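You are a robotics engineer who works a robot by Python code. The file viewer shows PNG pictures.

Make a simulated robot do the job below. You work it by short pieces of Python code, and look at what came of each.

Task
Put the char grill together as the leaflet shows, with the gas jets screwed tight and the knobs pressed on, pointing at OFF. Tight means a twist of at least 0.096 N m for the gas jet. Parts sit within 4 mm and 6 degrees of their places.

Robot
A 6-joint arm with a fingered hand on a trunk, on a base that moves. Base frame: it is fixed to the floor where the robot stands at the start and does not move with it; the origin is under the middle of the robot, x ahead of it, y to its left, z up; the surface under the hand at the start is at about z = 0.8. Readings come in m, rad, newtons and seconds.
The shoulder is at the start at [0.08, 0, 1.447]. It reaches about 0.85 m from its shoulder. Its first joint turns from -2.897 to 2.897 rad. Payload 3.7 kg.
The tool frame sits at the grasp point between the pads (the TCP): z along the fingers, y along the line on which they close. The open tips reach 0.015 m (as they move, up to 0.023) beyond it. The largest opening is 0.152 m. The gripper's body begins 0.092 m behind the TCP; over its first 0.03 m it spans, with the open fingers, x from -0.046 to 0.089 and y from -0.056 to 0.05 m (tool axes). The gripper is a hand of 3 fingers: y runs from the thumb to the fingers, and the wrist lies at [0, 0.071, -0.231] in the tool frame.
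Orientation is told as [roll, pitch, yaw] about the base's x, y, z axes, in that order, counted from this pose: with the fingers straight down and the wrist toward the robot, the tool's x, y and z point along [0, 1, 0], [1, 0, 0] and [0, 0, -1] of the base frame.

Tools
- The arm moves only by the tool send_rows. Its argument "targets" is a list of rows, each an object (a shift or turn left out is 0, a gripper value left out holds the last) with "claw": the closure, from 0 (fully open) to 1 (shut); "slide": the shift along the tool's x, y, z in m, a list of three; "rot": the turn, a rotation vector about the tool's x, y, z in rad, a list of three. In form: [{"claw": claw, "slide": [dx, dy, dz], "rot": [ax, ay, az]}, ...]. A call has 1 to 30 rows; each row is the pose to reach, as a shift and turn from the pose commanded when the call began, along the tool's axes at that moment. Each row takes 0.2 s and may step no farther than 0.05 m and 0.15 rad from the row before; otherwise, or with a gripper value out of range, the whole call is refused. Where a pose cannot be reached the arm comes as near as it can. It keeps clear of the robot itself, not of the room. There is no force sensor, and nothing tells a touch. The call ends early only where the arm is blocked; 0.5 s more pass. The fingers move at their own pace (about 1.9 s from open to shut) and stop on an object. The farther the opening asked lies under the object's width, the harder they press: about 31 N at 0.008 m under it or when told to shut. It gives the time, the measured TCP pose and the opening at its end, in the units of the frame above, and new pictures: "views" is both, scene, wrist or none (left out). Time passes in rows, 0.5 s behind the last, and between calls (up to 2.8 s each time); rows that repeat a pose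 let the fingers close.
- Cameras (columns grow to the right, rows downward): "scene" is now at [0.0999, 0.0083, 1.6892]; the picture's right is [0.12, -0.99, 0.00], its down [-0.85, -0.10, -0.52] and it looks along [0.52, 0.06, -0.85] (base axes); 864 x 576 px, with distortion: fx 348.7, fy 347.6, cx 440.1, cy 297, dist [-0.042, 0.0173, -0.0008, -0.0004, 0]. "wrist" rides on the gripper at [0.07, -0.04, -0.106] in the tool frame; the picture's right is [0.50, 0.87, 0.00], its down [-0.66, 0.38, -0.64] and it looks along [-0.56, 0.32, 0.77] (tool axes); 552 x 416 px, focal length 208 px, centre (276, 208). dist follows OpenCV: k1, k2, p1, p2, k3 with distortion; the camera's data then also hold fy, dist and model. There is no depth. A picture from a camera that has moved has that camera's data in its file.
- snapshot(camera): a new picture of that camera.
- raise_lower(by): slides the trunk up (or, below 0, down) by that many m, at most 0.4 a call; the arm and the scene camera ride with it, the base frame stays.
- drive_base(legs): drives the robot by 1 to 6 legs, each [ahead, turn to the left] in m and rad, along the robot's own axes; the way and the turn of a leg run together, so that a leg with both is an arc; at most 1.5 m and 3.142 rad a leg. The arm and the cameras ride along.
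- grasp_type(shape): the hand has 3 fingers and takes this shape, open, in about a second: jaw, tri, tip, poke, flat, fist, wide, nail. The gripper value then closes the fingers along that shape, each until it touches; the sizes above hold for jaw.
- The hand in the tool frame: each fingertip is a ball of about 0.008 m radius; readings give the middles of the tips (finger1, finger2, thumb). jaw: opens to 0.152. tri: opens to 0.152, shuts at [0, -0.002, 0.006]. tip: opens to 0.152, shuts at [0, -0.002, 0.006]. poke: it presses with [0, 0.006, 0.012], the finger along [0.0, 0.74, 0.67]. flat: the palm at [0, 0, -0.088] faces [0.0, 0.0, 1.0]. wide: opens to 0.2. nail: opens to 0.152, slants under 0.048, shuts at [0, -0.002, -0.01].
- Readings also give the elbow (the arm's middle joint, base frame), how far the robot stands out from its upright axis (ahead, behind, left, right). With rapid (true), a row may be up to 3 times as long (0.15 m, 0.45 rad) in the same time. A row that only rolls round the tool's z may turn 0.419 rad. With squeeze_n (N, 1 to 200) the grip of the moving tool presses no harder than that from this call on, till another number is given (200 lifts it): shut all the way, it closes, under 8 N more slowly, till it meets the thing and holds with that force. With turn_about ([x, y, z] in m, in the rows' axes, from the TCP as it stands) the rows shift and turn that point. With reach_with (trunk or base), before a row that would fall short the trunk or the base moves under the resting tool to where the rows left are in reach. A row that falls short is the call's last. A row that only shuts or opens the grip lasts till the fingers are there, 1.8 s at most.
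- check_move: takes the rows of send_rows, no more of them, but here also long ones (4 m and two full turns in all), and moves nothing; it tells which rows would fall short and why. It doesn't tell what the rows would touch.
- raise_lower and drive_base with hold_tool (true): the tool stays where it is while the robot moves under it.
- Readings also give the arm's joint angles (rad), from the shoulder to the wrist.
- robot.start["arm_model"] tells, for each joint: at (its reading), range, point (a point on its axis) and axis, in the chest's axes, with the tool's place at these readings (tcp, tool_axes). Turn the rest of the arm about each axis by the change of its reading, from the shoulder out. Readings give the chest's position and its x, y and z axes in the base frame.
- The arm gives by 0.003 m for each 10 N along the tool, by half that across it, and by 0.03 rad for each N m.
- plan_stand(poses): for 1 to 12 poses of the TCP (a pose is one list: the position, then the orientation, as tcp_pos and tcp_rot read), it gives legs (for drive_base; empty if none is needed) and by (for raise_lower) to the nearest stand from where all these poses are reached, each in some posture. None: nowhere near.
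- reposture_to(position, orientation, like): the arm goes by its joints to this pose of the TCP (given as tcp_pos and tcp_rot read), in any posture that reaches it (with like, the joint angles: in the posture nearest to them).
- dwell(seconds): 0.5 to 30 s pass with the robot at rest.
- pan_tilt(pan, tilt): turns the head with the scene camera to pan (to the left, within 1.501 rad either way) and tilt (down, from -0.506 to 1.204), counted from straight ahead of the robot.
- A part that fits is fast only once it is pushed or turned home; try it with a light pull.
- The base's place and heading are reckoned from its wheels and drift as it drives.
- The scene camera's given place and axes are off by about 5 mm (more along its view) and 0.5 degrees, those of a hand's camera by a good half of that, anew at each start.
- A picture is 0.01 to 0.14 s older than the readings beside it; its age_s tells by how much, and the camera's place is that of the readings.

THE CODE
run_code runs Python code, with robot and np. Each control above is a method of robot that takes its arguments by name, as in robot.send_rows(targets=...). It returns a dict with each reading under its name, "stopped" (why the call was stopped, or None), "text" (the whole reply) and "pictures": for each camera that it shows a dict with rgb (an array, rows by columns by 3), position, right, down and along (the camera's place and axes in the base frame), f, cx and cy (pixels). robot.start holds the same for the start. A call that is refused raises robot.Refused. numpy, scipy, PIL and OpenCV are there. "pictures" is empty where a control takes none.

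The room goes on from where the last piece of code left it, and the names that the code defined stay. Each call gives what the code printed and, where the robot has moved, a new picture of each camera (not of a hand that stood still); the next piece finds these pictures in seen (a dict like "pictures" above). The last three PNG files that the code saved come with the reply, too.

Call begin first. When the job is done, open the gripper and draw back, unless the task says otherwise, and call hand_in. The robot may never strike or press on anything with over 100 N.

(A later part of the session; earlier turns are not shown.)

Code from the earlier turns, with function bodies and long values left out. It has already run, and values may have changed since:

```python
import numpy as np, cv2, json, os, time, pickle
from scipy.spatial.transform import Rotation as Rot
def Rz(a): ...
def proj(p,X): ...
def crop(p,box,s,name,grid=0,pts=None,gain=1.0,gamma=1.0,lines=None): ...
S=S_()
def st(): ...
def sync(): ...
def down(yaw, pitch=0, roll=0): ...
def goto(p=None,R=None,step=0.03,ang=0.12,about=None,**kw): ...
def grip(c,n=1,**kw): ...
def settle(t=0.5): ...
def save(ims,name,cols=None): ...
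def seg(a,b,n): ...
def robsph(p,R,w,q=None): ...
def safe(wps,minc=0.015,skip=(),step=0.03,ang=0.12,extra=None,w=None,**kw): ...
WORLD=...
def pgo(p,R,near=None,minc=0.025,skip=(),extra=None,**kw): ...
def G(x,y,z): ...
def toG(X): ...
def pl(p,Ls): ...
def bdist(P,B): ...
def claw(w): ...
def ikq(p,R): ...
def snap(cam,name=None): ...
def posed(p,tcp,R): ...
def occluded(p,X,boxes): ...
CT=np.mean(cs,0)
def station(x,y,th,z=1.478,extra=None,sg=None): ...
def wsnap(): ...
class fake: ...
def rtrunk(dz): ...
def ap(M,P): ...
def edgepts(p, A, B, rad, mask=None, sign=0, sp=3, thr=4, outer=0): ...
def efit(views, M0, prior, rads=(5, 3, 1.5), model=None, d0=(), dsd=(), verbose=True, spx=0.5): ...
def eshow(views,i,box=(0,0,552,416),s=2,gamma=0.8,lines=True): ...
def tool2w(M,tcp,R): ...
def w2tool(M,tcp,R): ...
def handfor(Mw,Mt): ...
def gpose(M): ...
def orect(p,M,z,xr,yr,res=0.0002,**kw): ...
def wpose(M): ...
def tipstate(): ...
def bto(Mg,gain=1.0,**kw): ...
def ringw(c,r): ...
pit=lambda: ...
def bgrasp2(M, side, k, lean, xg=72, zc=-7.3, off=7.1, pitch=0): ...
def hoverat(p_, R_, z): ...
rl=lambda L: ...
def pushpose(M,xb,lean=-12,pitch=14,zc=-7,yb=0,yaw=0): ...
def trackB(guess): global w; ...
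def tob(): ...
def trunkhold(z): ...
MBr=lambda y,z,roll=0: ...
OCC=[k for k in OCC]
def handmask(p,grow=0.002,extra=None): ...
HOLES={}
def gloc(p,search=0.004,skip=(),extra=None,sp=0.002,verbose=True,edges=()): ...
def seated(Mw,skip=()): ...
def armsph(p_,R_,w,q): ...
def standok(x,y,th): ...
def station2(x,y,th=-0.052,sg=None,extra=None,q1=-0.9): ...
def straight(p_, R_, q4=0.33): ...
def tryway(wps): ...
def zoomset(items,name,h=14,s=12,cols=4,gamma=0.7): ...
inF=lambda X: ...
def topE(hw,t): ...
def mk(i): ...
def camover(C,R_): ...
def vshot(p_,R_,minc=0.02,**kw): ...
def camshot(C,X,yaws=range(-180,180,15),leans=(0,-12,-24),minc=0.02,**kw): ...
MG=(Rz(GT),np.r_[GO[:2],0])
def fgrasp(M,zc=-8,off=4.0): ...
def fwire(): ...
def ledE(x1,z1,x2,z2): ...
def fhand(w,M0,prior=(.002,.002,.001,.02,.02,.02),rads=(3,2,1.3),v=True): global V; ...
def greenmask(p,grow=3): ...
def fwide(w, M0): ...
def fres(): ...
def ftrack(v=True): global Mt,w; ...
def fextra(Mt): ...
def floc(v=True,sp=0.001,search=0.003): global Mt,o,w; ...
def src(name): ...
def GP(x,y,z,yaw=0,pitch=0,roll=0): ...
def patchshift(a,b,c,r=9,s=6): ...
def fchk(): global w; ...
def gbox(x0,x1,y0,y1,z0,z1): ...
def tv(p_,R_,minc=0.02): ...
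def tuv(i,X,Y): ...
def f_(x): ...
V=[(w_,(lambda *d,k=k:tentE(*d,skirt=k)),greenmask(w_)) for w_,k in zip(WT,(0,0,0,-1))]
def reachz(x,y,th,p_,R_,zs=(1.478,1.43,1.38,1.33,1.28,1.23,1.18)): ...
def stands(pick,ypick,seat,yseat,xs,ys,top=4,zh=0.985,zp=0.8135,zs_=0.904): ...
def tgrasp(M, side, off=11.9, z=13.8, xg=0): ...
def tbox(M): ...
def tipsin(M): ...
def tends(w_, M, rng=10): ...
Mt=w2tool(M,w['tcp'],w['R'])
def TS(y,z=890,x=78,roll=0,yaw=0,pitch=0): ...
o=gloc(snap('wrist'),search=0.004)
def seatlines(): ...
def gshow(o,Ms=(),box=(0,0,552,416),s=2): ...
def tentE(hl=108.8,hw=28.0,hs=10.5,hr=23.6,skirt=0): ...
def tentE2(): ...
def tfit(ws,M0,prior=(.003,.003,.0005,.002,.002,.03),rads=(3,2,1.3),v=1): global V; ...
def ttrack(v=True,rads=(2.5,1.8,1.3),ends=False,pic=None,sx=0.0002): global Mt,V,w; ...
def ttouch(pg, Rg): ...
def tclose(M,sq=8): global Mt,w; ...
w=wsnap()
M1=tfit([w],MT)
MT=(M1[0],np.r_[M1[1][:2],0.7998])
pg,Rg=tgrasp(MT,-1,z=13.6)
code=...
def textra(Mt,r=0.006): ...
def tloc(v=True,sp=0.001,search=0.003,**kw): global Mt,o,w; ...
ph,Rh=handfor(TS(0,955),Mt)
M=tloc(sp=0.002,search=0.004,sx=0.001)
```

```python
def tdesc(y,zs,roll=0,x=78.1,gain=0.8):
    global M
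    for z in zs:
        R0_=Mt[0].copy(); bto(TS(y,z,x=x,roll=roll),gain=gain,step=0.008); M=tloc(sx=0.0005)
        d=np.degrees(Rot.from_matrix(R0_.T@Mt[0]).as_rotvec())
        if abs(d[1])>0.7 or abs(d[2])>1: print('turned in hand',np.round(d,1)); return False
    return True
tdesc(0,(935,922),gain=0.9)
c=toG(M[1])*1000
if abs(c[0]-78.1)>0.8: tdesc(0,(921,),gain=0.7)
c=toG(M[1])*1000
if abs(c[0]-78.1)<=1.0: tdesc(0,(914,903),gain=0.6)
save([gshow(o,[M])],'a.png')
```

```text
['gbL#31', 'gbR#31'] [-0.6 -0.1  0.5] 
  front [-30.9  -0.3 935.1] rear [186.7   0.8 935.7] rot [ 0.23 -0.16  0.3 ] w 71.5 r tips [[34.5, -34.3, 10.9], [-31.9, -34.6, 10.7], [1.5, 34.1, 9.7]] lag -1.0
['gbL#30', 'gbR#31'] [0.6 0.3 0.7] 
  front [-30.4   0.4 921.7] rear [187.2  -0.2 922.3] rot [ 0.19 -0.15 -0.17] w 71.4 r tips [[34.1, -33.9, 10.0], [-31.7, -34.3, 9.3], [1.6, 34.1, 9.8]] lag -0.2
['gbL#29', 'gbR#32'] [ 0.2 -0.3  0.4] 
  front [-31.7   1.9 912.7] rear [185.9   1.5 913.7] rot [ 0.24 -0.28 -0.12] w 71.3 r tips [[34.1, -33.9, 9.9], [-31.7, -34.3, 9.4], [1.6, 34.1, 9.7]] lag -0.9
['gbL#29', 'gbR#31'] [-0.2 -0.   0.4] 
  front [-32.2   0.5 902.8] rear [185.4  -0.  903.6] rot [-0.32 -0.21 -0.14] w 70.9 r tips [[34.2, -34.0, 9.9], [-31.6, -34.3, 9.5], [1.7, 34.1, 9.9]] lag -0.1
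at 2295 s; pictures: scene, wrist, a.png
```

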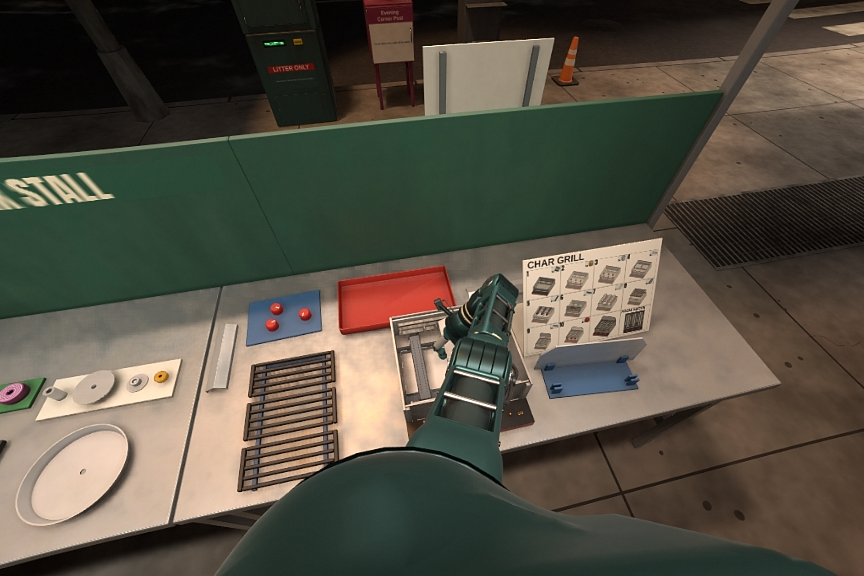

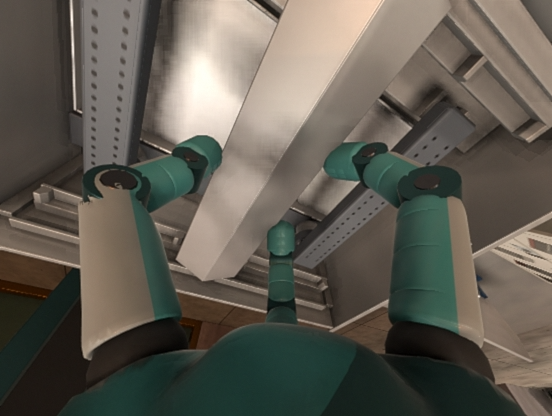

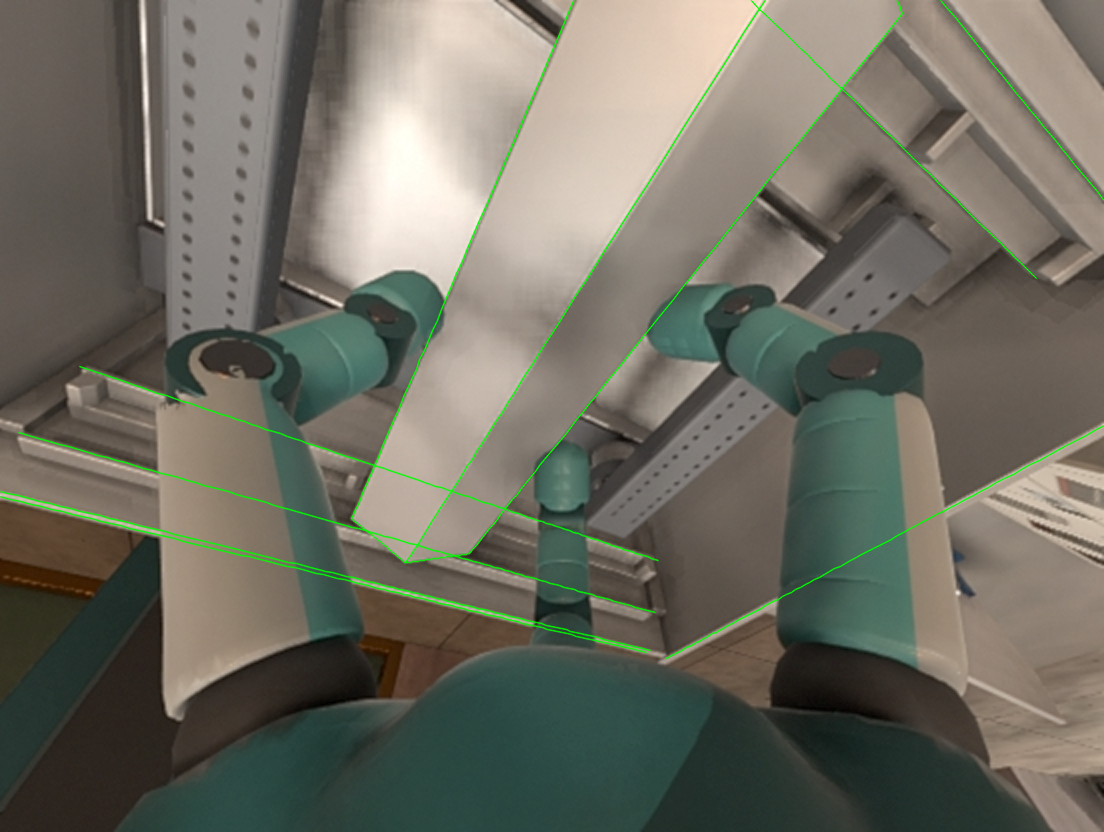

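```python
tdesc(0,(897,892.5,890.3,889),gain=0.7)
save([gshow(o,[M])],'a.png')
```

```text
['gbL#29', 'gbR#31'] [-0.1 -0.1  0.3] 
  front [-29.4  -0.8 896.6] rear [188.2   0.4 897.5] rot [ 0.12 -0.23  0.32] w 70.9 r tips [[34.1, -34.0, 9.8], [-31.7, -34.4, 9.3], [1.5, 34.1, 9.6]] lag -0.3
time: 2296.3
tcp_pos: [0.6398, -0.185, 0.9126]
tcp_rot: [0.005, -0.003, -1.572]
width: 0.0711
shape: tri
fingertips: [[0.0329, 0.0188, 0.0062], [-0.0331, 0.0191, 0.0045], [0.0007, -0.0494, 0.0059]]
joint angles: [0.59, 0.871, 0.0, 0.26, 0.599, -1.522, 0.909]
elbow: [0.4426, -0.1446, 1.2909]
out of reach, approached as far as the arm can: row 1 (row 1: the arm is stretched; short by 0.004 m and 0.0 rad)
joints allow a turn about the tool's z of: [1.745, 0.0]
trunk travel left (down, up): [-0.839, 0.001]
robot x, y, heading: [0.1169, -0.0177, 0.082]
stands out: [0.605, 0.268, 0.304, 0.344]
chest position: [0.1168, -0.015, 1.4802]
chest axes: [[0.9966, 0.0827, -0.0004], [-0.0827, 0.9966, 0.0003], [0.0004, -0.0003, 1.0]]
head pan, tilt: [-0.311, 0.915]
Traceback (most recent call last):
  File "code261", line 1, in <module>
    tdesc(0,(897,892.5,890.3,889),gain=0.7)
    ~~~~~^^^^^^^^^^^^^^^^^^^^^^^^^^^^^^^^^^
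  File "code260", line 4, in tdesc
    R0_=Mt[0].copy(); bto(TS(y,z,x=x,roll=roll),gain=gain,step=0.008); M=tloc(sx=0.0005)
                      ~~~^^^^^^^^^^^^^^^^^^^^^^^^^^^^^^^^^^^^^^^^^^^^
  File "code155", line 18, in bto
    e=p_-o['tcp']; goto(S.pc+e*[gain,gain,1],dR@S.Rc,**kw)
                   ~~~~^^^^^^^^^^^^^^^^^^^^^^^^^^^^^^^^^^^
RuntimeError: move ended early
at 2296 s; pictures: scene, wrist
```

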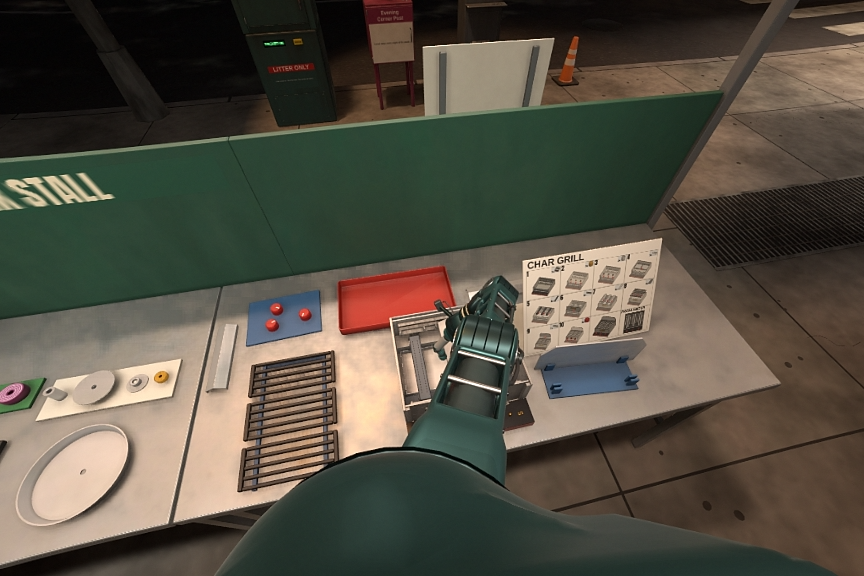

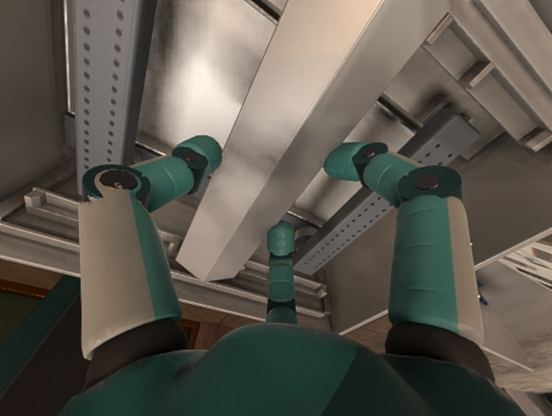

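```python
M=tloc(sx=0.0005)
tdesc(0,(912,),gain=0.7); rtrunk(-0.012); M=tloc(sx=0.0005); print(S.q,S.chest)
tdesc(0,(896,892.5),gain=0.7); print(S.q)
```

```text
['gbL#29', 'gbR#31'] [ 0.2 -0.4  0.3] 
  front [-30.8  -0.7 896.8] rear [186.8   0.6 897. ] rot [ 0.19 -0.05  0.35] w 71.1 r tips [[34.3, -33.9, 9.9], [-31.7, -34.6, 11.2], [1.7, 34.1, 9.6]] lag 0.0
['gbL#29', 'gbR#32'] [ 0.3 -0.1  0.8] 
  front [-31.8   0.8 911.7] rear [185.8   0.3 911. ] rot [-0.13  0.17 -0.14] w 70.8 r tips [[34.2, -34.0, 9.9], [-31.3, -34.0, 10.5], [1.7, 34.1, 9.7]] lag -1.9
['gbL#28', 'gbR#32'] [0.4 0.4 0.9] 
  front [-32.1   0.5 899.4] rear [185.5   0.1 899. ] rot [-0.17  0.12 -0.12] w 70.5 r tips [[34.2, -34.0, 9.9], [-31.3, -34.1, 10.6], [1.7, 34.1, 9.9]] lag -1.4
[ 0.588  0.752  0.     0.579  0.597 -1.684  1.037] [ 0.0649 -0.027   1.4684]
['gbL#29', 'gbR#33'] [-0.1 -0.   0.5] 
  front [-31.2   0.4 897.1] rear [186.3  -0.1 896.3] rot [-0.14  0.22 -0.13] w 71.1 r tips [[33.8, -34.0, 11.4], [-30.5, -34.7, 11.0], [1.7, 34.0, 9.7]] lag -0.5
['gbL#28', 'gbR#32'] [0.6 0.1 0.4] 
  front [-30.5   0.1 893.3] rear [187.1  -0.4 892.5] rot [-0.11  0.22 -0.15] w 71.1 r tips [[34.2, -34.1, 10.1], [-31.6, -34.5, 9.8], [1.5, 34.1, 9.6]] lag 1.0
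[ 0.588  0.791  0.     0.473  0.595 -1.627  0.997]
at 2300 s; pictures: scene, wrist
```

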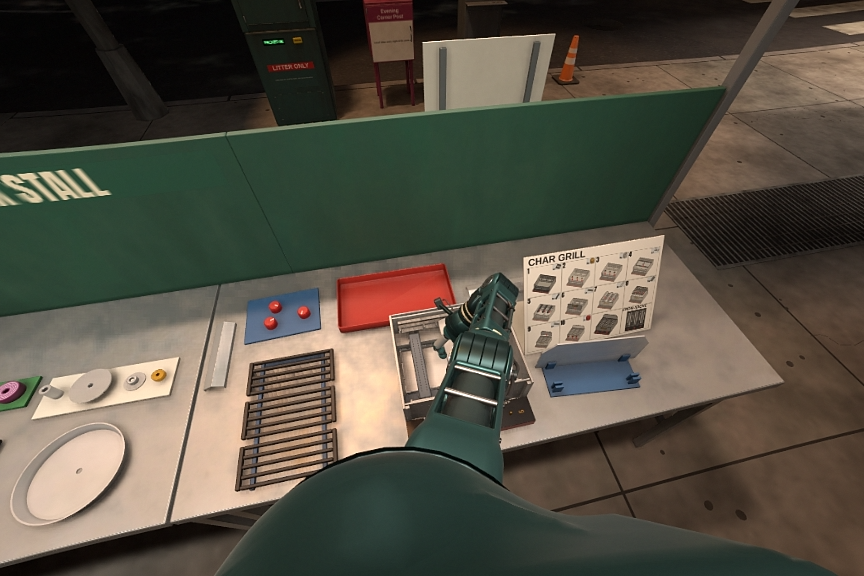

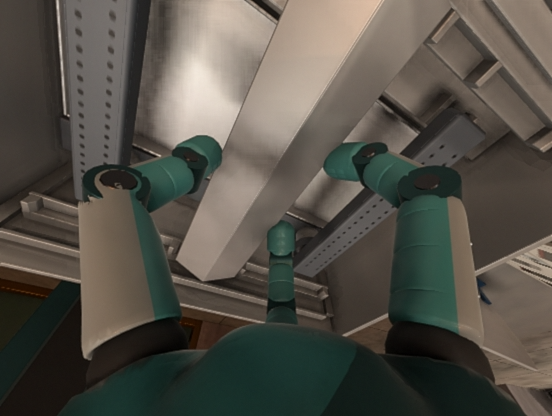

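```python
for i in range(4):
    z0=M[1][2]; goto(S.pc+[0,0,-0.0015]); M=tloc(sx=0.0005)
    if z0-M[1][2]<0.0005 and i>0: break
print(S.q)
```

```text
['gbL#26', 'gbR#32'] [0.7 0.4 0.7] 
  front [-31.5  -0.6 891.3] rear [186.1  -1.4 890.2] rot [ 0.07  0.3  -0.21] w 71.0 r tips [[34.3, -34.2, 10.3], [-31.5, -34.5, 9.9], [1.6, 34.1, 9.6]] lag -1.5
['gbL#27', 'gbR#32'] [0.8 0.5 0.6] 
  front [-31.4  -0.6 891.2] rear [186.2  -1.1 889.9] rot [ 0.15  0.34 -0.13] w 71.0 r tips [[34.2, -34.2, 10.0], [-31.6, -34.5, 9.5], [1.6, 34.1, 9.2]] lag -0.5
[ 0.59   0.805  0.     0.436  0.595 -1.609  0.983]
at 2302 s; pictures: scene, wrist
```

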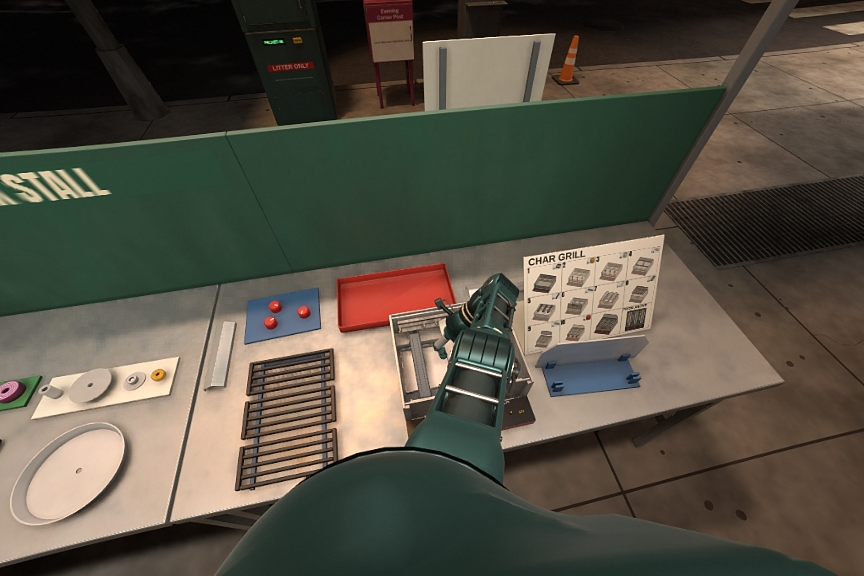

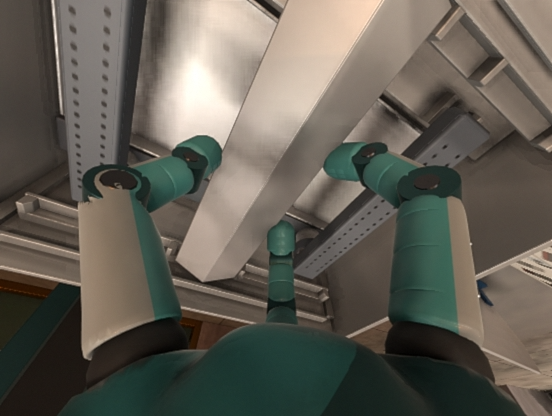

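```python
goto(S.pc+[0,0,-0.0012]); M=tloc(sx=0.0005)
def trelease(up=0.06,w1=0.082,w2=0.088):
    grip(1,1,squeeze_n=2); grip(claw(w1),4); print(tipstate()); grip(claw(w2),1,squeeze_n=200); print(tipstate())
    goto(S.pc+[0,0,up],step=0.015); settle()
trelease()
def tseen(M0,skip=()):
    global o
    o=gloc(snap('wrist'),search=0.003,skip=skip,extra=textra(w2tool(M0,S.p,S.R),0.008))
    M=tfit([o],M0,prior=(.001,.002,.002,.02,.01,.01),rads=(2.5,1.8,1.3),v=0); g=lambda P:np.round(toG(ap(M,P)[0])*1000,1)
    print('front',g((-108.8,0,0)),'rear',g((108.8,0,0)),'rot',gpose(M)[1]); return M
TM=tseen(M); save([gshow(o,[TM])],'a.png')
```

```text
['gbL#27', 'gbR#32'] [0.4 0.  0.1] 
  front [-31.2  -0.5 891.2] rear [186.4  -0.9 889.9] rot [ 0.04  0.35 -0.12] w 70.7 r tips [[34.3, -34.2, 9.8], [-31.5, -34.5, 9.3], [1.6, 34.0, 9.1]] lag 1.3
('w 81.7 r', array([48.4, 48.6, 50.2]), array([6.2, 5.4, 6.2]))
('w 87.0 r', array([51.6, 51.7, 52. ]), array([6.4, 5.8, 6.4]))
gloc ['gbL#33', 'gbR#31'] med 0.11 shift [-0.2  0.3  0.2 -0.4 -0.8 -1. ] sd [0.17 0.24 0.16]
front [-31.3  -0.5 891.4] rear [186.3  -2.  889.6] rot [ 0.89  0.49 -0.42]
at 2307 s; pictures: scene, wrist, a.png
```

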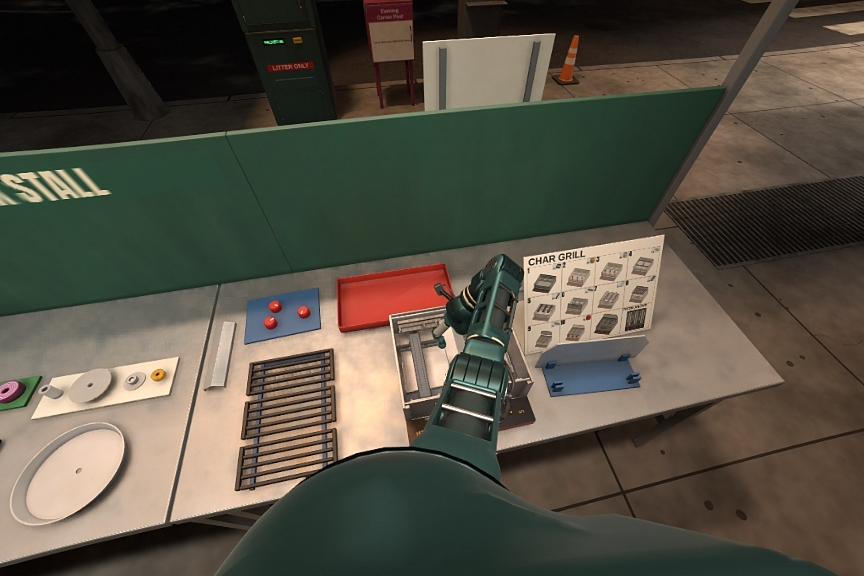

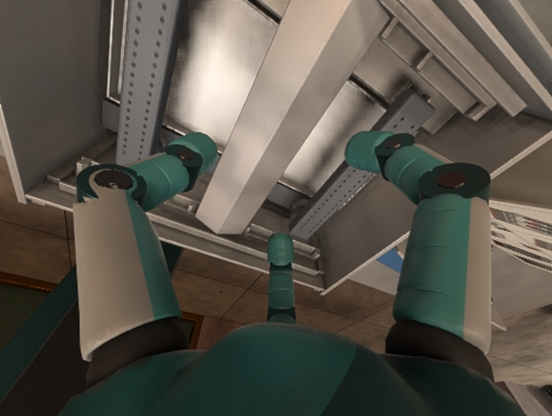

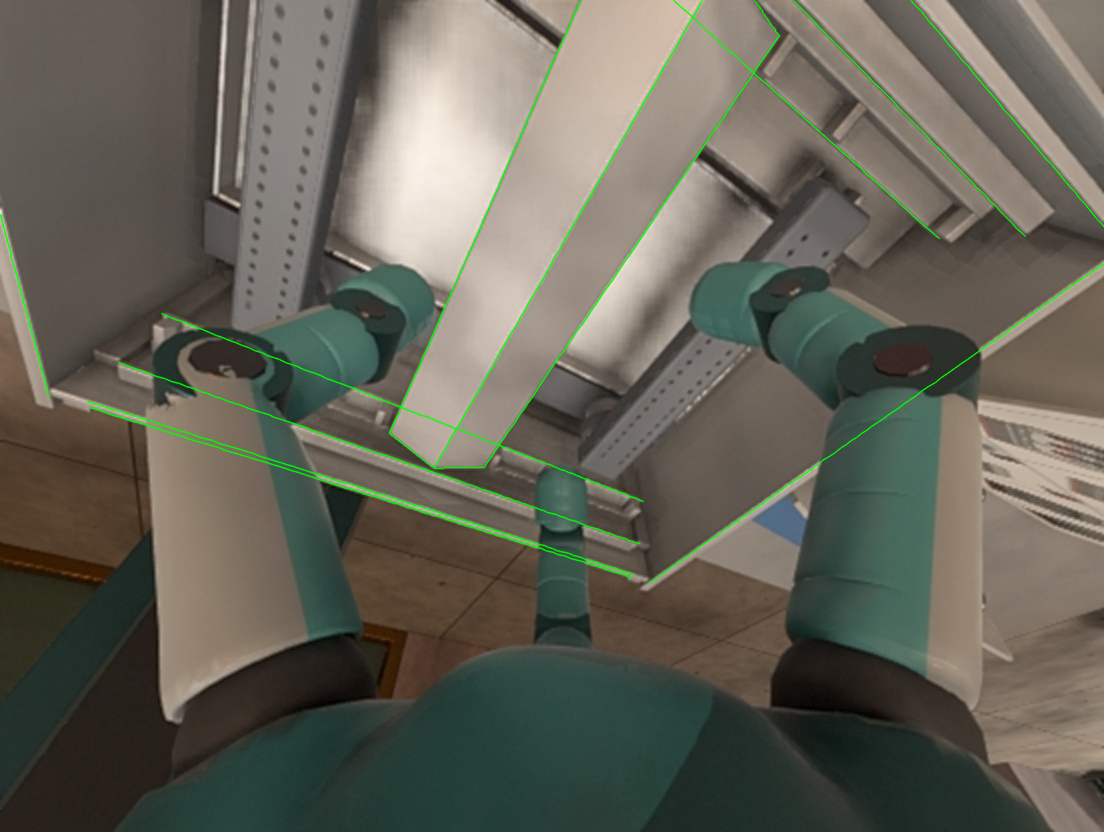

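```python
GV=[o]; WORLD['gtM']=tbox(TM); OCC.append('gtM'); HM=HOLES.pop('gbM'); print(list(HOLES))
goto(S.pc+[-0.02,0.02,0.03]); station(0.195,0.15,-0.05)
for nm,p_,a in (('Bpick',(0.80,0.44,0.8135),-94),('Bhov',(0.80,0.44,0.87),-94),('Bhi',(0.80,0.44,0.985),-94),('Lhi',np.r_[G(0.078,0.114,0)[:2],0.975],87),('L',np.r_[G(0.078,0.114,0)[:2],0.904],87)):
    r=[]
    for z in (1.478,1.43,1.38,1.33,1.28,1.23,1.18,1.13):
        with fake(S.base[0],S.base[1],S.base[2],z): q,m=ikq(np.array(p_),down(a)); r.append((z,round(float(m),2),round(float(q[3]),2)))
    print(nm,[a for a in r if a[1]>0])
```

```text
['gbL', 'gbR']
Traceback (most recent call last):
  File "code265", line 2, in <module>
    goto(S.pc+[-0.02,0.02,0.03]); station(0.195,0.15,-0.05)
    ~~~~^^^^^^^^^^^^^^^^^^^^^^^^
RuntimeError: path bad: margin -0.048 err 0.0000 jump 0.18 q [ 0.5806  0.5794  0.      1.2208  0.6963 -2.0554  1.3265]
at 2307 s; pictures: none, as the robot has not moved
```

```python
station(0.195,0.15,-0.05)
def ztab(L,zs=(1.478,1.43,1.38,1.33,1.28,1.23,1.18,1.13)):
    for nm,p_,a in L:
        r=[]
        for z in zs:
            with fake(S.base[0],S.base[1],S.base[2],z): q,m=ikq(np.array(p_),down(a) if np.isscalar(a) else a); r.append((z,round(float(m),2),round(float(q[3]),2)))
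        print(nm,[a for a in r if a[1]>0])
ztab((('Bpick',(0.80,0.44,0.8135),-94),('Bhov',(0.80,0.44,0.87),-94),('Bhi',(0.80,0.44,0.985),-94),('Lhi',np.r_[G(0.078,0.114,0)[:2],0.975],87),('L',np.r_[G(0.078,0.114,0)[:2],0.904],87)))
```

```text
[[0.0, 0.894], [0.22, 0.0], [0.0, -0.989]] (np.float64(0.04408744119230139), 'legL')
reloc: 648 of 838, median 0.40 px, base shift [-5.6  3. ] turn 0.0011
t 2322.0 p [0.6362 0.4366 1.2713] rpy [ 0.914   0.227  -1.6129] w 0.0869 q [-0.909  0.305  0.     2.459 -0.01  -1.511  2.199] chest [0.1946 0.1491 1.4782] base [ 0.1946  0.1491 -0.0613]
Bpick [(1.23, 0.57, 0.61), (1.18, 0.56, 0.8), (1.13, 0.44, 0.91)]
Bhov [(1.28, 0.61, 0.64), (1.23, 0.54, 0.82), (1.18, 0.43, 0.92), (1.13, 0.33, 0.96)]
Bhi [(1.43, 0.3, 0.33), (1.38, 0.64, 0.71), (1.33, 0.5, 0.86), (1.28, 0.4, 0.94), (1.23, 0.31, 0.97), (1.18, 0.24, 0.96), (1.13, 0.19, 0.91)]
Lhi [(1.478, 0.42, 1.74), (1.43, 0.28, 1.87), (1.38, 0.14, 1.98)]
L [(1.478, 0.52, 1.49), (1.43, 0.49, 1.67), (1.38, 0.34, 1.82), (1.33, 0.2, 1.94), (1.28, 0.06, 2.03)]
at 2322 s; pictures: scene, wrist
```

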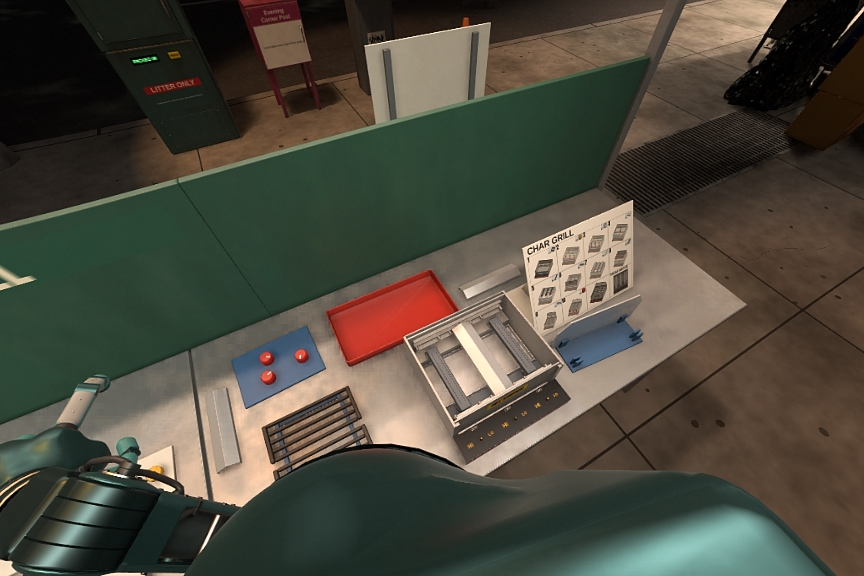

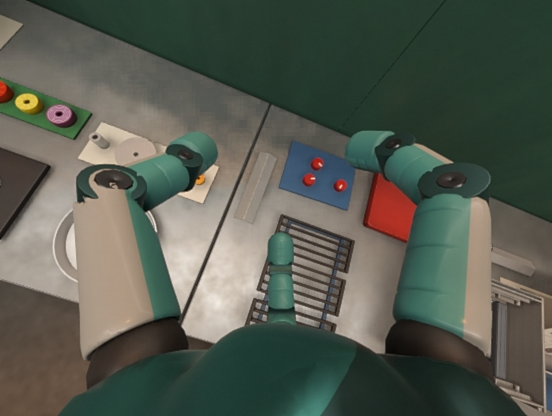

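```python
grip(claw(0.080),1)
ph,Rh=tgrasp(TS(101.85,961),+1,off=13.5)
pgo(ph,Rh,minc=0.015); settle(); o=gloc(snap('wrist'),search=0.004); RL=[o]; st()
save([gshow(o,[TM])],'a.png')
for roll in (0,3,5,7):
    p_,R_=handfor(TS(101.85,890+28*np.sin(np.radians(roll)),roll=roll),w2tool(TS(0),*tgrasp(TS(0),+1,off=13.5,z=15.5)))
    print(roll,[ (w_,np.round(min(bdist(P[None,:3],WORLD['gL'])[0]-P[3] for P in robsph(p_,R_,w_))*1000,1)) for w_ in (0.066,0.072,0.082,0.088)])
```

```text
gloc ['gbL#44', 'gbR#9'] med 0.16 shift [-0.6  0.4  0.4 -1.8  0.4 -2.4] sd [0.21 0.2  0.29]
t 2331.0 p [ 0.5862 -0.0871  0.9758] rpy [-0.001  -0.003   1.5201] w 0.0804 q [ 0.414  0.183  0.     1.742 -0.625 -1.592 -2.115] chest [0.194  0.1488 1.4764] base [ 0.194   0.1488 -0.0613]
Traceback (most recent call last):
  File "code267", line 7, in <module>
    print(roll,[ (w_,np.round(min(bdist(P[None,:3],WORLD['gL'])[0]-P[3] for P in robsph(p_,R_,w_))*1000,1)) for w_ in (0.066,0.072,0.082,0.088)])
                              ~~~^^^^^^^^^^^^^^^^^^^^^^^^^^^^^^^^^^^^^^^^^^^^^^^^^^^^^^^^^^^^^^^^^
  File "code267", line 7, in <genexpr>
    print(roll,[ (w_,np.round(min(bdist(P[None,:3],WORLD['gL'])[0]-P[3] for P in robsph(p_,R_,w_))*1000,1)) for w_ in (0.066,0.072,0.082,0.088)])
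                                  ~~~~~^^^^^^^^^^^^^^^^^^^^^^^^
IndexError: index 3 is out of bounds for axis 1 with size 3
at 2331 s; pictures: scene, wrist, a.png
```

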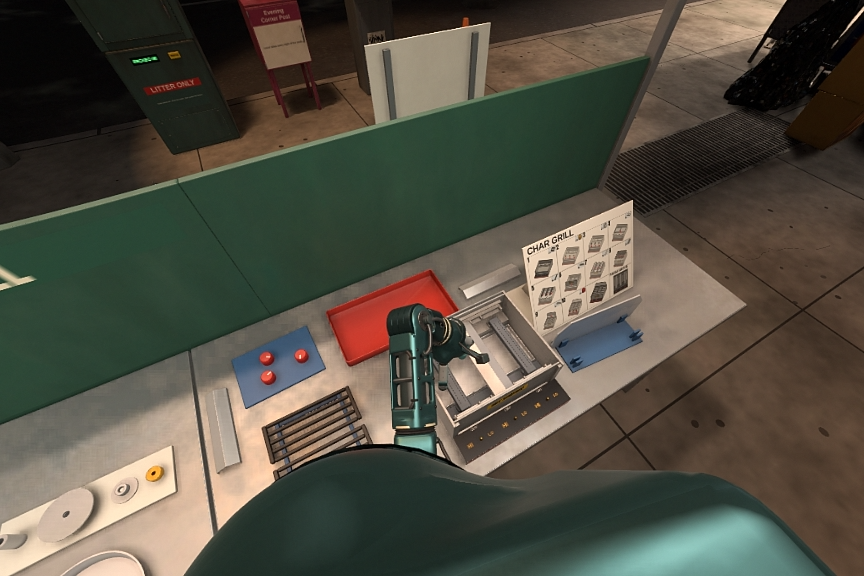

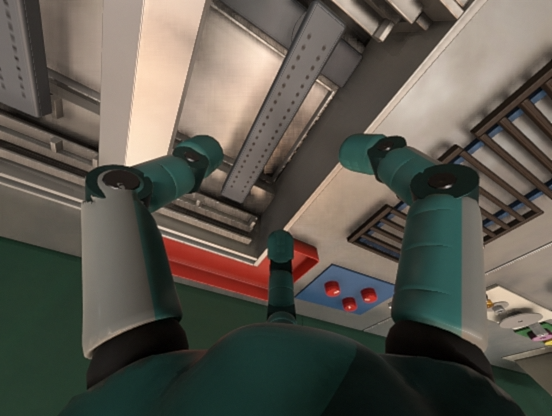

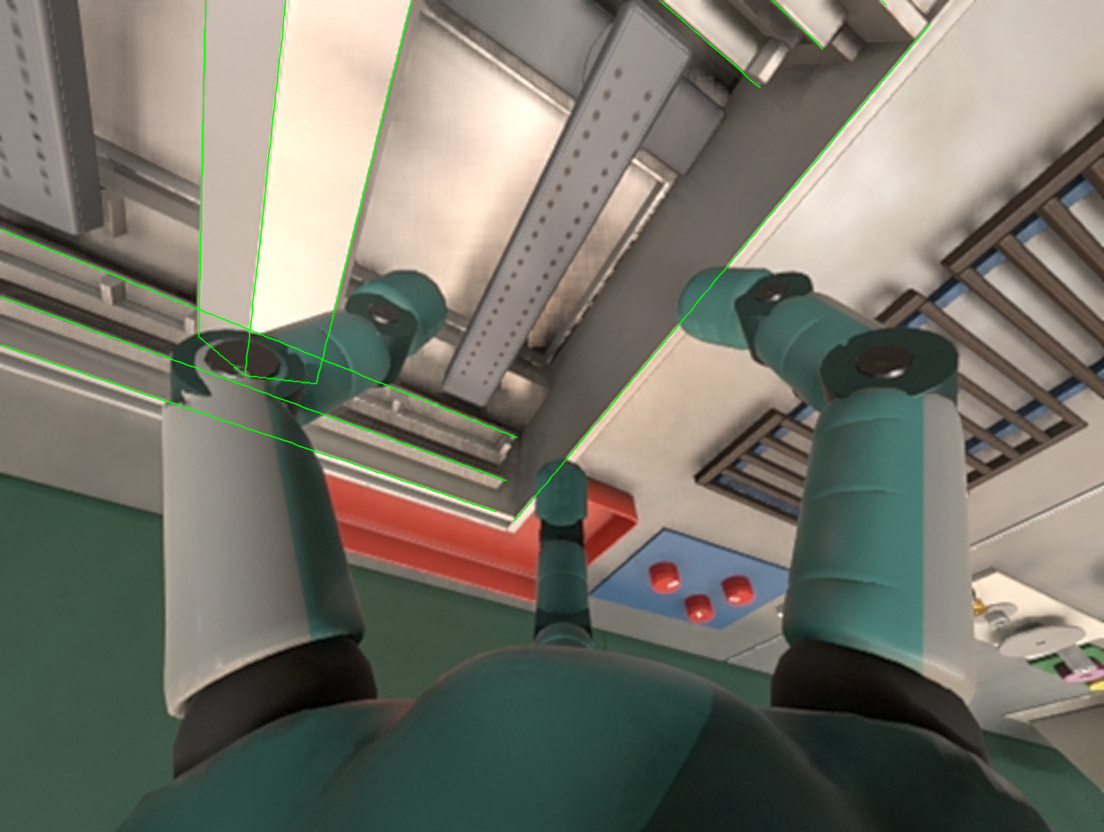

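```python
Mt0=w2tool(TS(0),*tgrasp(TS(0),+1,off=13.5,z=15.5))
for roll in (0,3,5,7):
    p_,R_=handfor(TS(101.85,890+28*np.sin(np.radians(roll)),roll=roll),Mt0)
    print(roll,[(w_,float(np.round(np.min(bdist(robsph(p_,R_,w_),WORLD['gL']))*1000,1))) for w_ in (0.066,0.072,0.082,0.088)])
print(toG(WORLD['gL'][0]),WORLD['gL'][1])
```

```text
0 [(0.066, -0.0), (0.072, -0.6), (0.082, -1.6), (0.088, -2.3)]
3 [(0.066, 3.0), (0.072, 2.2), (0.082, 0.9), (0.088, 0.1)]
5 [(0.066, 4.8), (0.072, 4.1), (0.082, 2.8), (0.088, 1.9)]
7 [(0.066, 6.7), (0.072, 5.8), (0.082, 4.2), (0.088, 3.3)]
[0.0798 0.1566 0.8673] [0.1328 0.0029 0.0672]
at 2331 s; pictures: none, as the robot has not moved
```

```python
grip(claw(0.070),1)
for z in (925,900):
    p_,R_=handfor(TS(100,z,roll=3.5),Mt0); safe([(p_,R_)],minc=0.001,step=0.015); settle(); o=gloc(snap('wrist'),search=0.003); RL.append(o)
p_,R_=handfor(TS(100,961,roll=0),Mt0); safe([(S.pc+[0,0,0.05],S.Rc),(p_,R_)],minc=0.001,step=0.015); settle()
code='''
def gedges():
    E={}
    for nm,x,z in (('rtl',178,890),('rgl',188.9,917.5),('rbw',197.5,934.5),('rbw2',201,934.5),('rbw3',209.5,934.5),('rbw4',212.5,934.5),('ftl',-21.2,890.5),('fgl',-32.6,916.6),('fp1',-41.8,933.6),('fp2',-45.4,933.6)):
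        h=150 if z>930 else 138; E[nm]=[np.array([x,-h,z],float),np.array([x,h,z],float),0]
    for nm,y in (('L1',153.7),('L2',159.7),('R1',-154.1),('R2',-159.7)): E[nm]=[np.array([-42,y,934.5]),np.array([197,y,934.5]),1]
    return E
def vis_edge(p,A,B,boxes,n=24):
    # longest stretch of the edge that no box hides
    ts=np.linspace(0,1,n+1); ok=np.array([not occluded(p,ap(MG,A+t*(B-A))[0]+[0,0,0.0015],boxes) for t in ts]); out=[]; i=0
    while i<=n:
        j=i
        while j<=n and ok[j]: j+=1
        if j-i>2: out.append((A+ts[i]*(B-A),A+ts[j-1]*(B-A)))
        i=j+1
    return out
def ecal(refs,extraE={},verbose=True,boxes=None):
    E=gedges(); E.update(extraE); out={}
    for nm,(A,B,ax) in E.items():
        best=None
        for sg in (1,-1):
            ds=[];ws=[]
            for p in refs:
                m=greenmask(p)|handmask(p).astype(bool)
                for a,b in vis_edge(p,A,B,[k for k in (boxes or OCC) if k.startswith(('gt','gg')) and k!=nm[:3]]):
                    Aw,Bw=ap(MG,[a,b])
                    for t,u,nn,g in edgepts(p,Aw,Bw,1.5,m,sign=sg,thr=5):
                        X=Aw+t*(Bw-Aw); U=proj(p,[X,X+MG[0][:,ax]*0.001]); k=(U[1]-U[0])@nn
                        if abs(k)>0.15: ds.append(((u-U[0])@nn/k,k,g))
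            if len(ds)<15: continue
            ds=np.array(ds); d=np.median(ds[:,0]); rms=np.median(np.abs((ds[:,0]-d)*ds[:,1]))*1.5; sc=ds[:,2].sum()/(1+(d*np.median(np.abs(ds[:,1])))**2)
            if best is None or sc>best[0]: best=(sc,sg,d,rms,len(ds))
        if best and best[3]<0.3:
            dv=np.zeros(3); dv[ax]=best[2]; out[nm]=(A+dv,B+dv,best[1])
        if verbose and best: print(nm,'sg %d d %.1f rms %.2f n %d'%best[1:],'' if nm in out else 'X',end=' | ')
    return out
def eloc(p,EC,extra=None,sp=0.0015,rads=(3,2,1.3),v=0):
    p=posed(p,(p['tcp']+p['position']-p['R']@CT)/2,p['R']); m=greenmask(p)|handmask(p,extra=extra).astype(bool)
    M0=(MG[0],p['tcp'].copy()); c=toG(p['tcp'])*1000; E=[]
    for nm,(A,B,sg) in EC.items():
        for a,b in vis_edge(p,A,B,[k for k in OCC if k.startswith(('gt','gg')) and k!=nm[:3]]): E.append((a-c,b-c,{'sign':sg,'thr':5}))
    eloc.V=[(p,E,m)]; M=efit(eloc.V,M0,(sp,sp,0.0006,0.002,0.002,0.002+sp),rads=rads,verbose=v,spx=0.35)
    dR=M0[0]@M[0].T; o=posed(p,dR@(p['tcp']-M[1])+M0[1],dR@p['R']); o['dx']=np.r_[o['tcp']-p['tcp'],Rot.from_matrix(dR).as_rotvec()]; o['F']=['%d edges'%len(efit.obs)]
    return o
def tentedges(M,nm):
    f=lambda P:toG(ap(M,P)[0])*1000
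    return {nm+str(i):[f((-104,y,z)),f((104,y,z)),1] for i,(y,z) in enumerate(((28,10.5),(-28,10.5),(0,23.6)))}
'''
open('lib34.py','w').write(code); exec(code)
EC=ecal(RL,tentedges(TM,'gtM')); print()
for r_ in RL:
    pp=posed(r_,r_['tcp']+[0.001,-0.001,0],r_['R']); e_=eloc(pp,EC); print(np.round((e_['tcp']-r_['tcp'])*1000,2),e_['F'])
save([eshow(eloc.V,0)],'a.png')
```

```text
gloc ['gbL#44'] med 0.07 shift [ 0.2  1.3  0.   0.1 -0.1 -0.2] sd [0.15 0.16 0.31]
gloc ['gbL#44'] med 0.09 shift [ 0.8  1.2  0.4 -0.  -0.2 -0.3] sd [0.12 0.12 0.26]
rtl sg 1 d -1.9 rms 0.26 n 90  | rgl sg 1 d -0.9 rms 0.31 n 195 X | rbw sg 1 d -1.4 rms 0.57 n 214 X | rbw2 sg -1 d -0.7 rms 0.38 n 210 X | rbw3 sg -1 d 1.4 rms 0.46 n 198 X | rbw4 sg -1 d -1.6 rms 0.44 n 195 X | ftl sg -1 d -0.4 rms 0.20 n 61  | fgl sg -1 d -0.3 rms 0.07 n 25  | L1 sg -1 d -0.7 rms 0.36 n 224 X | L2 sg -1 d -0.4 rms 0.44 n 199 X | gtM0 sg 1 d -0.1 rms 0.22 n 174  | gtM1 sg -1 d 0.1 rms 0.67 n 345 X | gtM2 sg -1 d 0.2 rms 0.68 n 341 X | 
[-0.02 -0.01 -0.13] ['5 edges']
[0.08 0.19 0.26] ['5 edges']
[0.03 0.02 0.15] ['4 edges']
at 2337 s; pictures: scene, wrist, a.png
```

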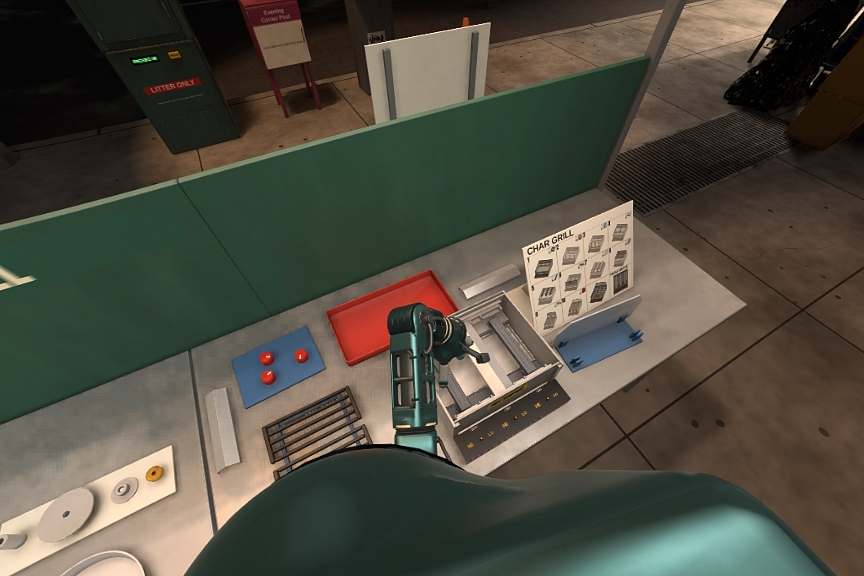

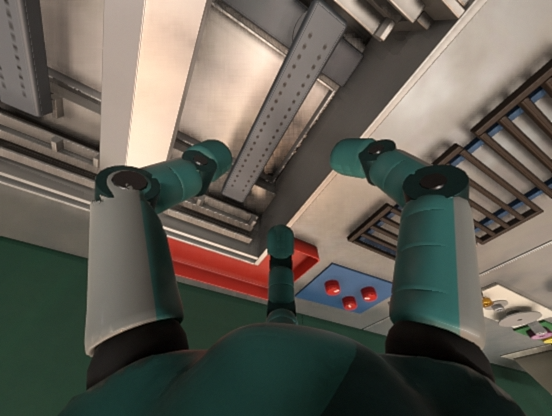

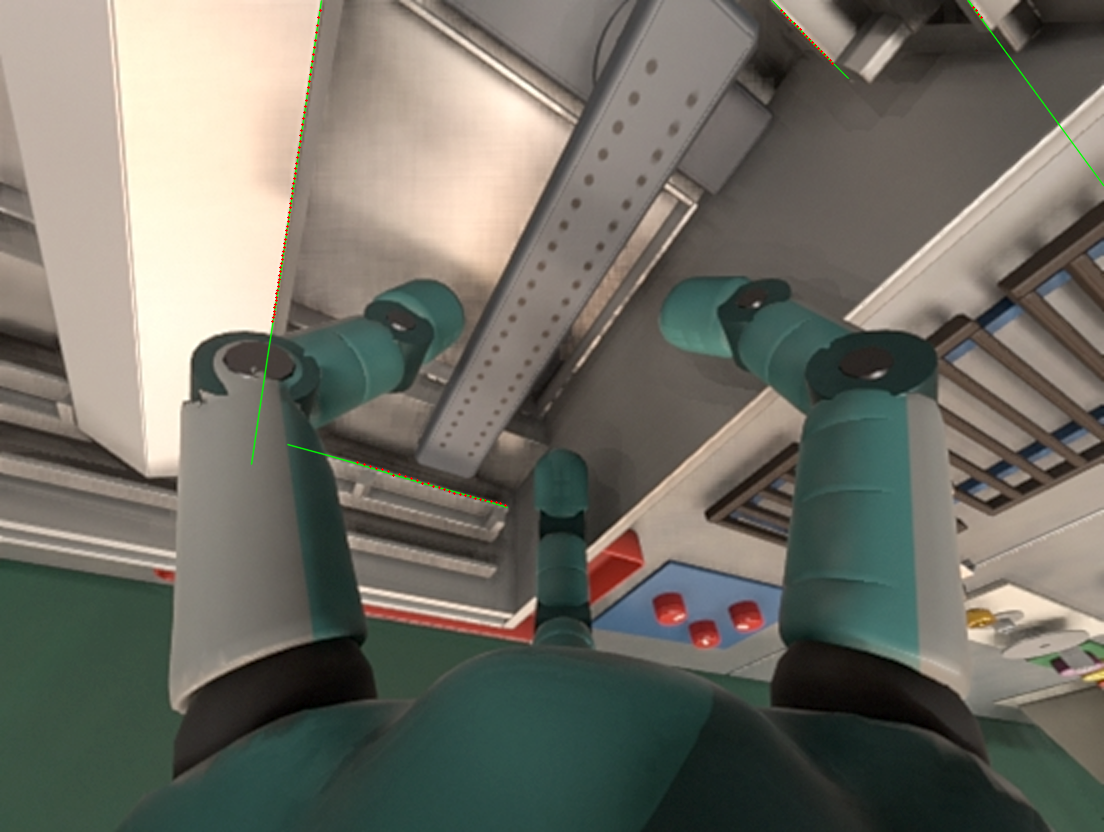

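```python
exec(open('lib34.py').read().replace('best[3]<0.3:','best[3]<0.40:'))
EC=ecal(RL,tentedges(TM,'gtM'),verbose=False); print(list(EC))
for r_ in RL:
    pp=posed(r_,r_['tcp']+[0.0015,-0.0015,0],r_['R']); e_=eloc(pp,EC); print(np.round((e_['tcp']-r_['tcp'])*1000,2),e_['F'])
def tloc(v=True,sp=0.0015,search=None,**kw):
    global o,w,Mt
    w=snap('wrist'); o=eloc(w,EC,extra=textra(Mt,0.008),sp=sp)
    M=ttrack(v=False,pic=o,**kw); g=lambda P:np.round(toG(ap(M,P)[0])*1000,1)
    if v: print(o['F'],np.round(o['dx'][:3]*1000,1),'front',g((-108.8,0,0)),'rear',g((108.8,0,0)),'rot',gpose(M)[1],'\n      ',tipstate()[0],'tips',np.round((S.tips-Mt[1])@Mt[0]*1000,1).tolist(),'lag %.1f'%((S.p[2]-S.pc[2])*1000))
    return M
grip(claw(0.096),1)
goto(S.pc+[0,0,0.05])
pgo(np.array([0.80,0.44,1.11]),down(-94)); settle(); st()
rtrunk(-0.22); settle(); sync(); st(); w=wsnap()
MB0=(Rz(-0.068),np.array([0.80,0.452,0.7998]))
save([crop(w,(0,0,552,416),2,None,gamma=0.8,lines=pl(w,[seg(*ap(MB0,e),6) for e in tentE()]))],'a.png')
```

```text
['rtl', 'rgl', 'rbw2', 'ftl', 'fgl', 'L1', 'gtM0']
[ 1.43 -0.15 -1.12] ['8 edges']
[ 1.52 -0.09 -0.4 ] ['8 edges']
[ 1.37 -0.13 -0.1 ] ['6 edges']
t 2346.6 p [0.8016 0.4418 1.11  ] rpy [-0.001   0.002  -1.6419] w 0.0955 q [-0.471  0.993  0.     0.784  0.614 -1.436  2.075] chest [0.1944 0.1501 1.478 ] base [ 0.1944  0.1501 -0.0613]
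t 2350.9 p [0.8001 0.4411 0.8888] rpy [-0.001   0.     -1.6419] w 0.0955 q [-0.471  0.993  0.     0.784  0.614 -1.436  2.075] chest [0.1944 0.1492 1.2574] base [ 0.1944  0.1492 -0.0613]
at 2351 s; pictures: scene, wrist, a.png
```

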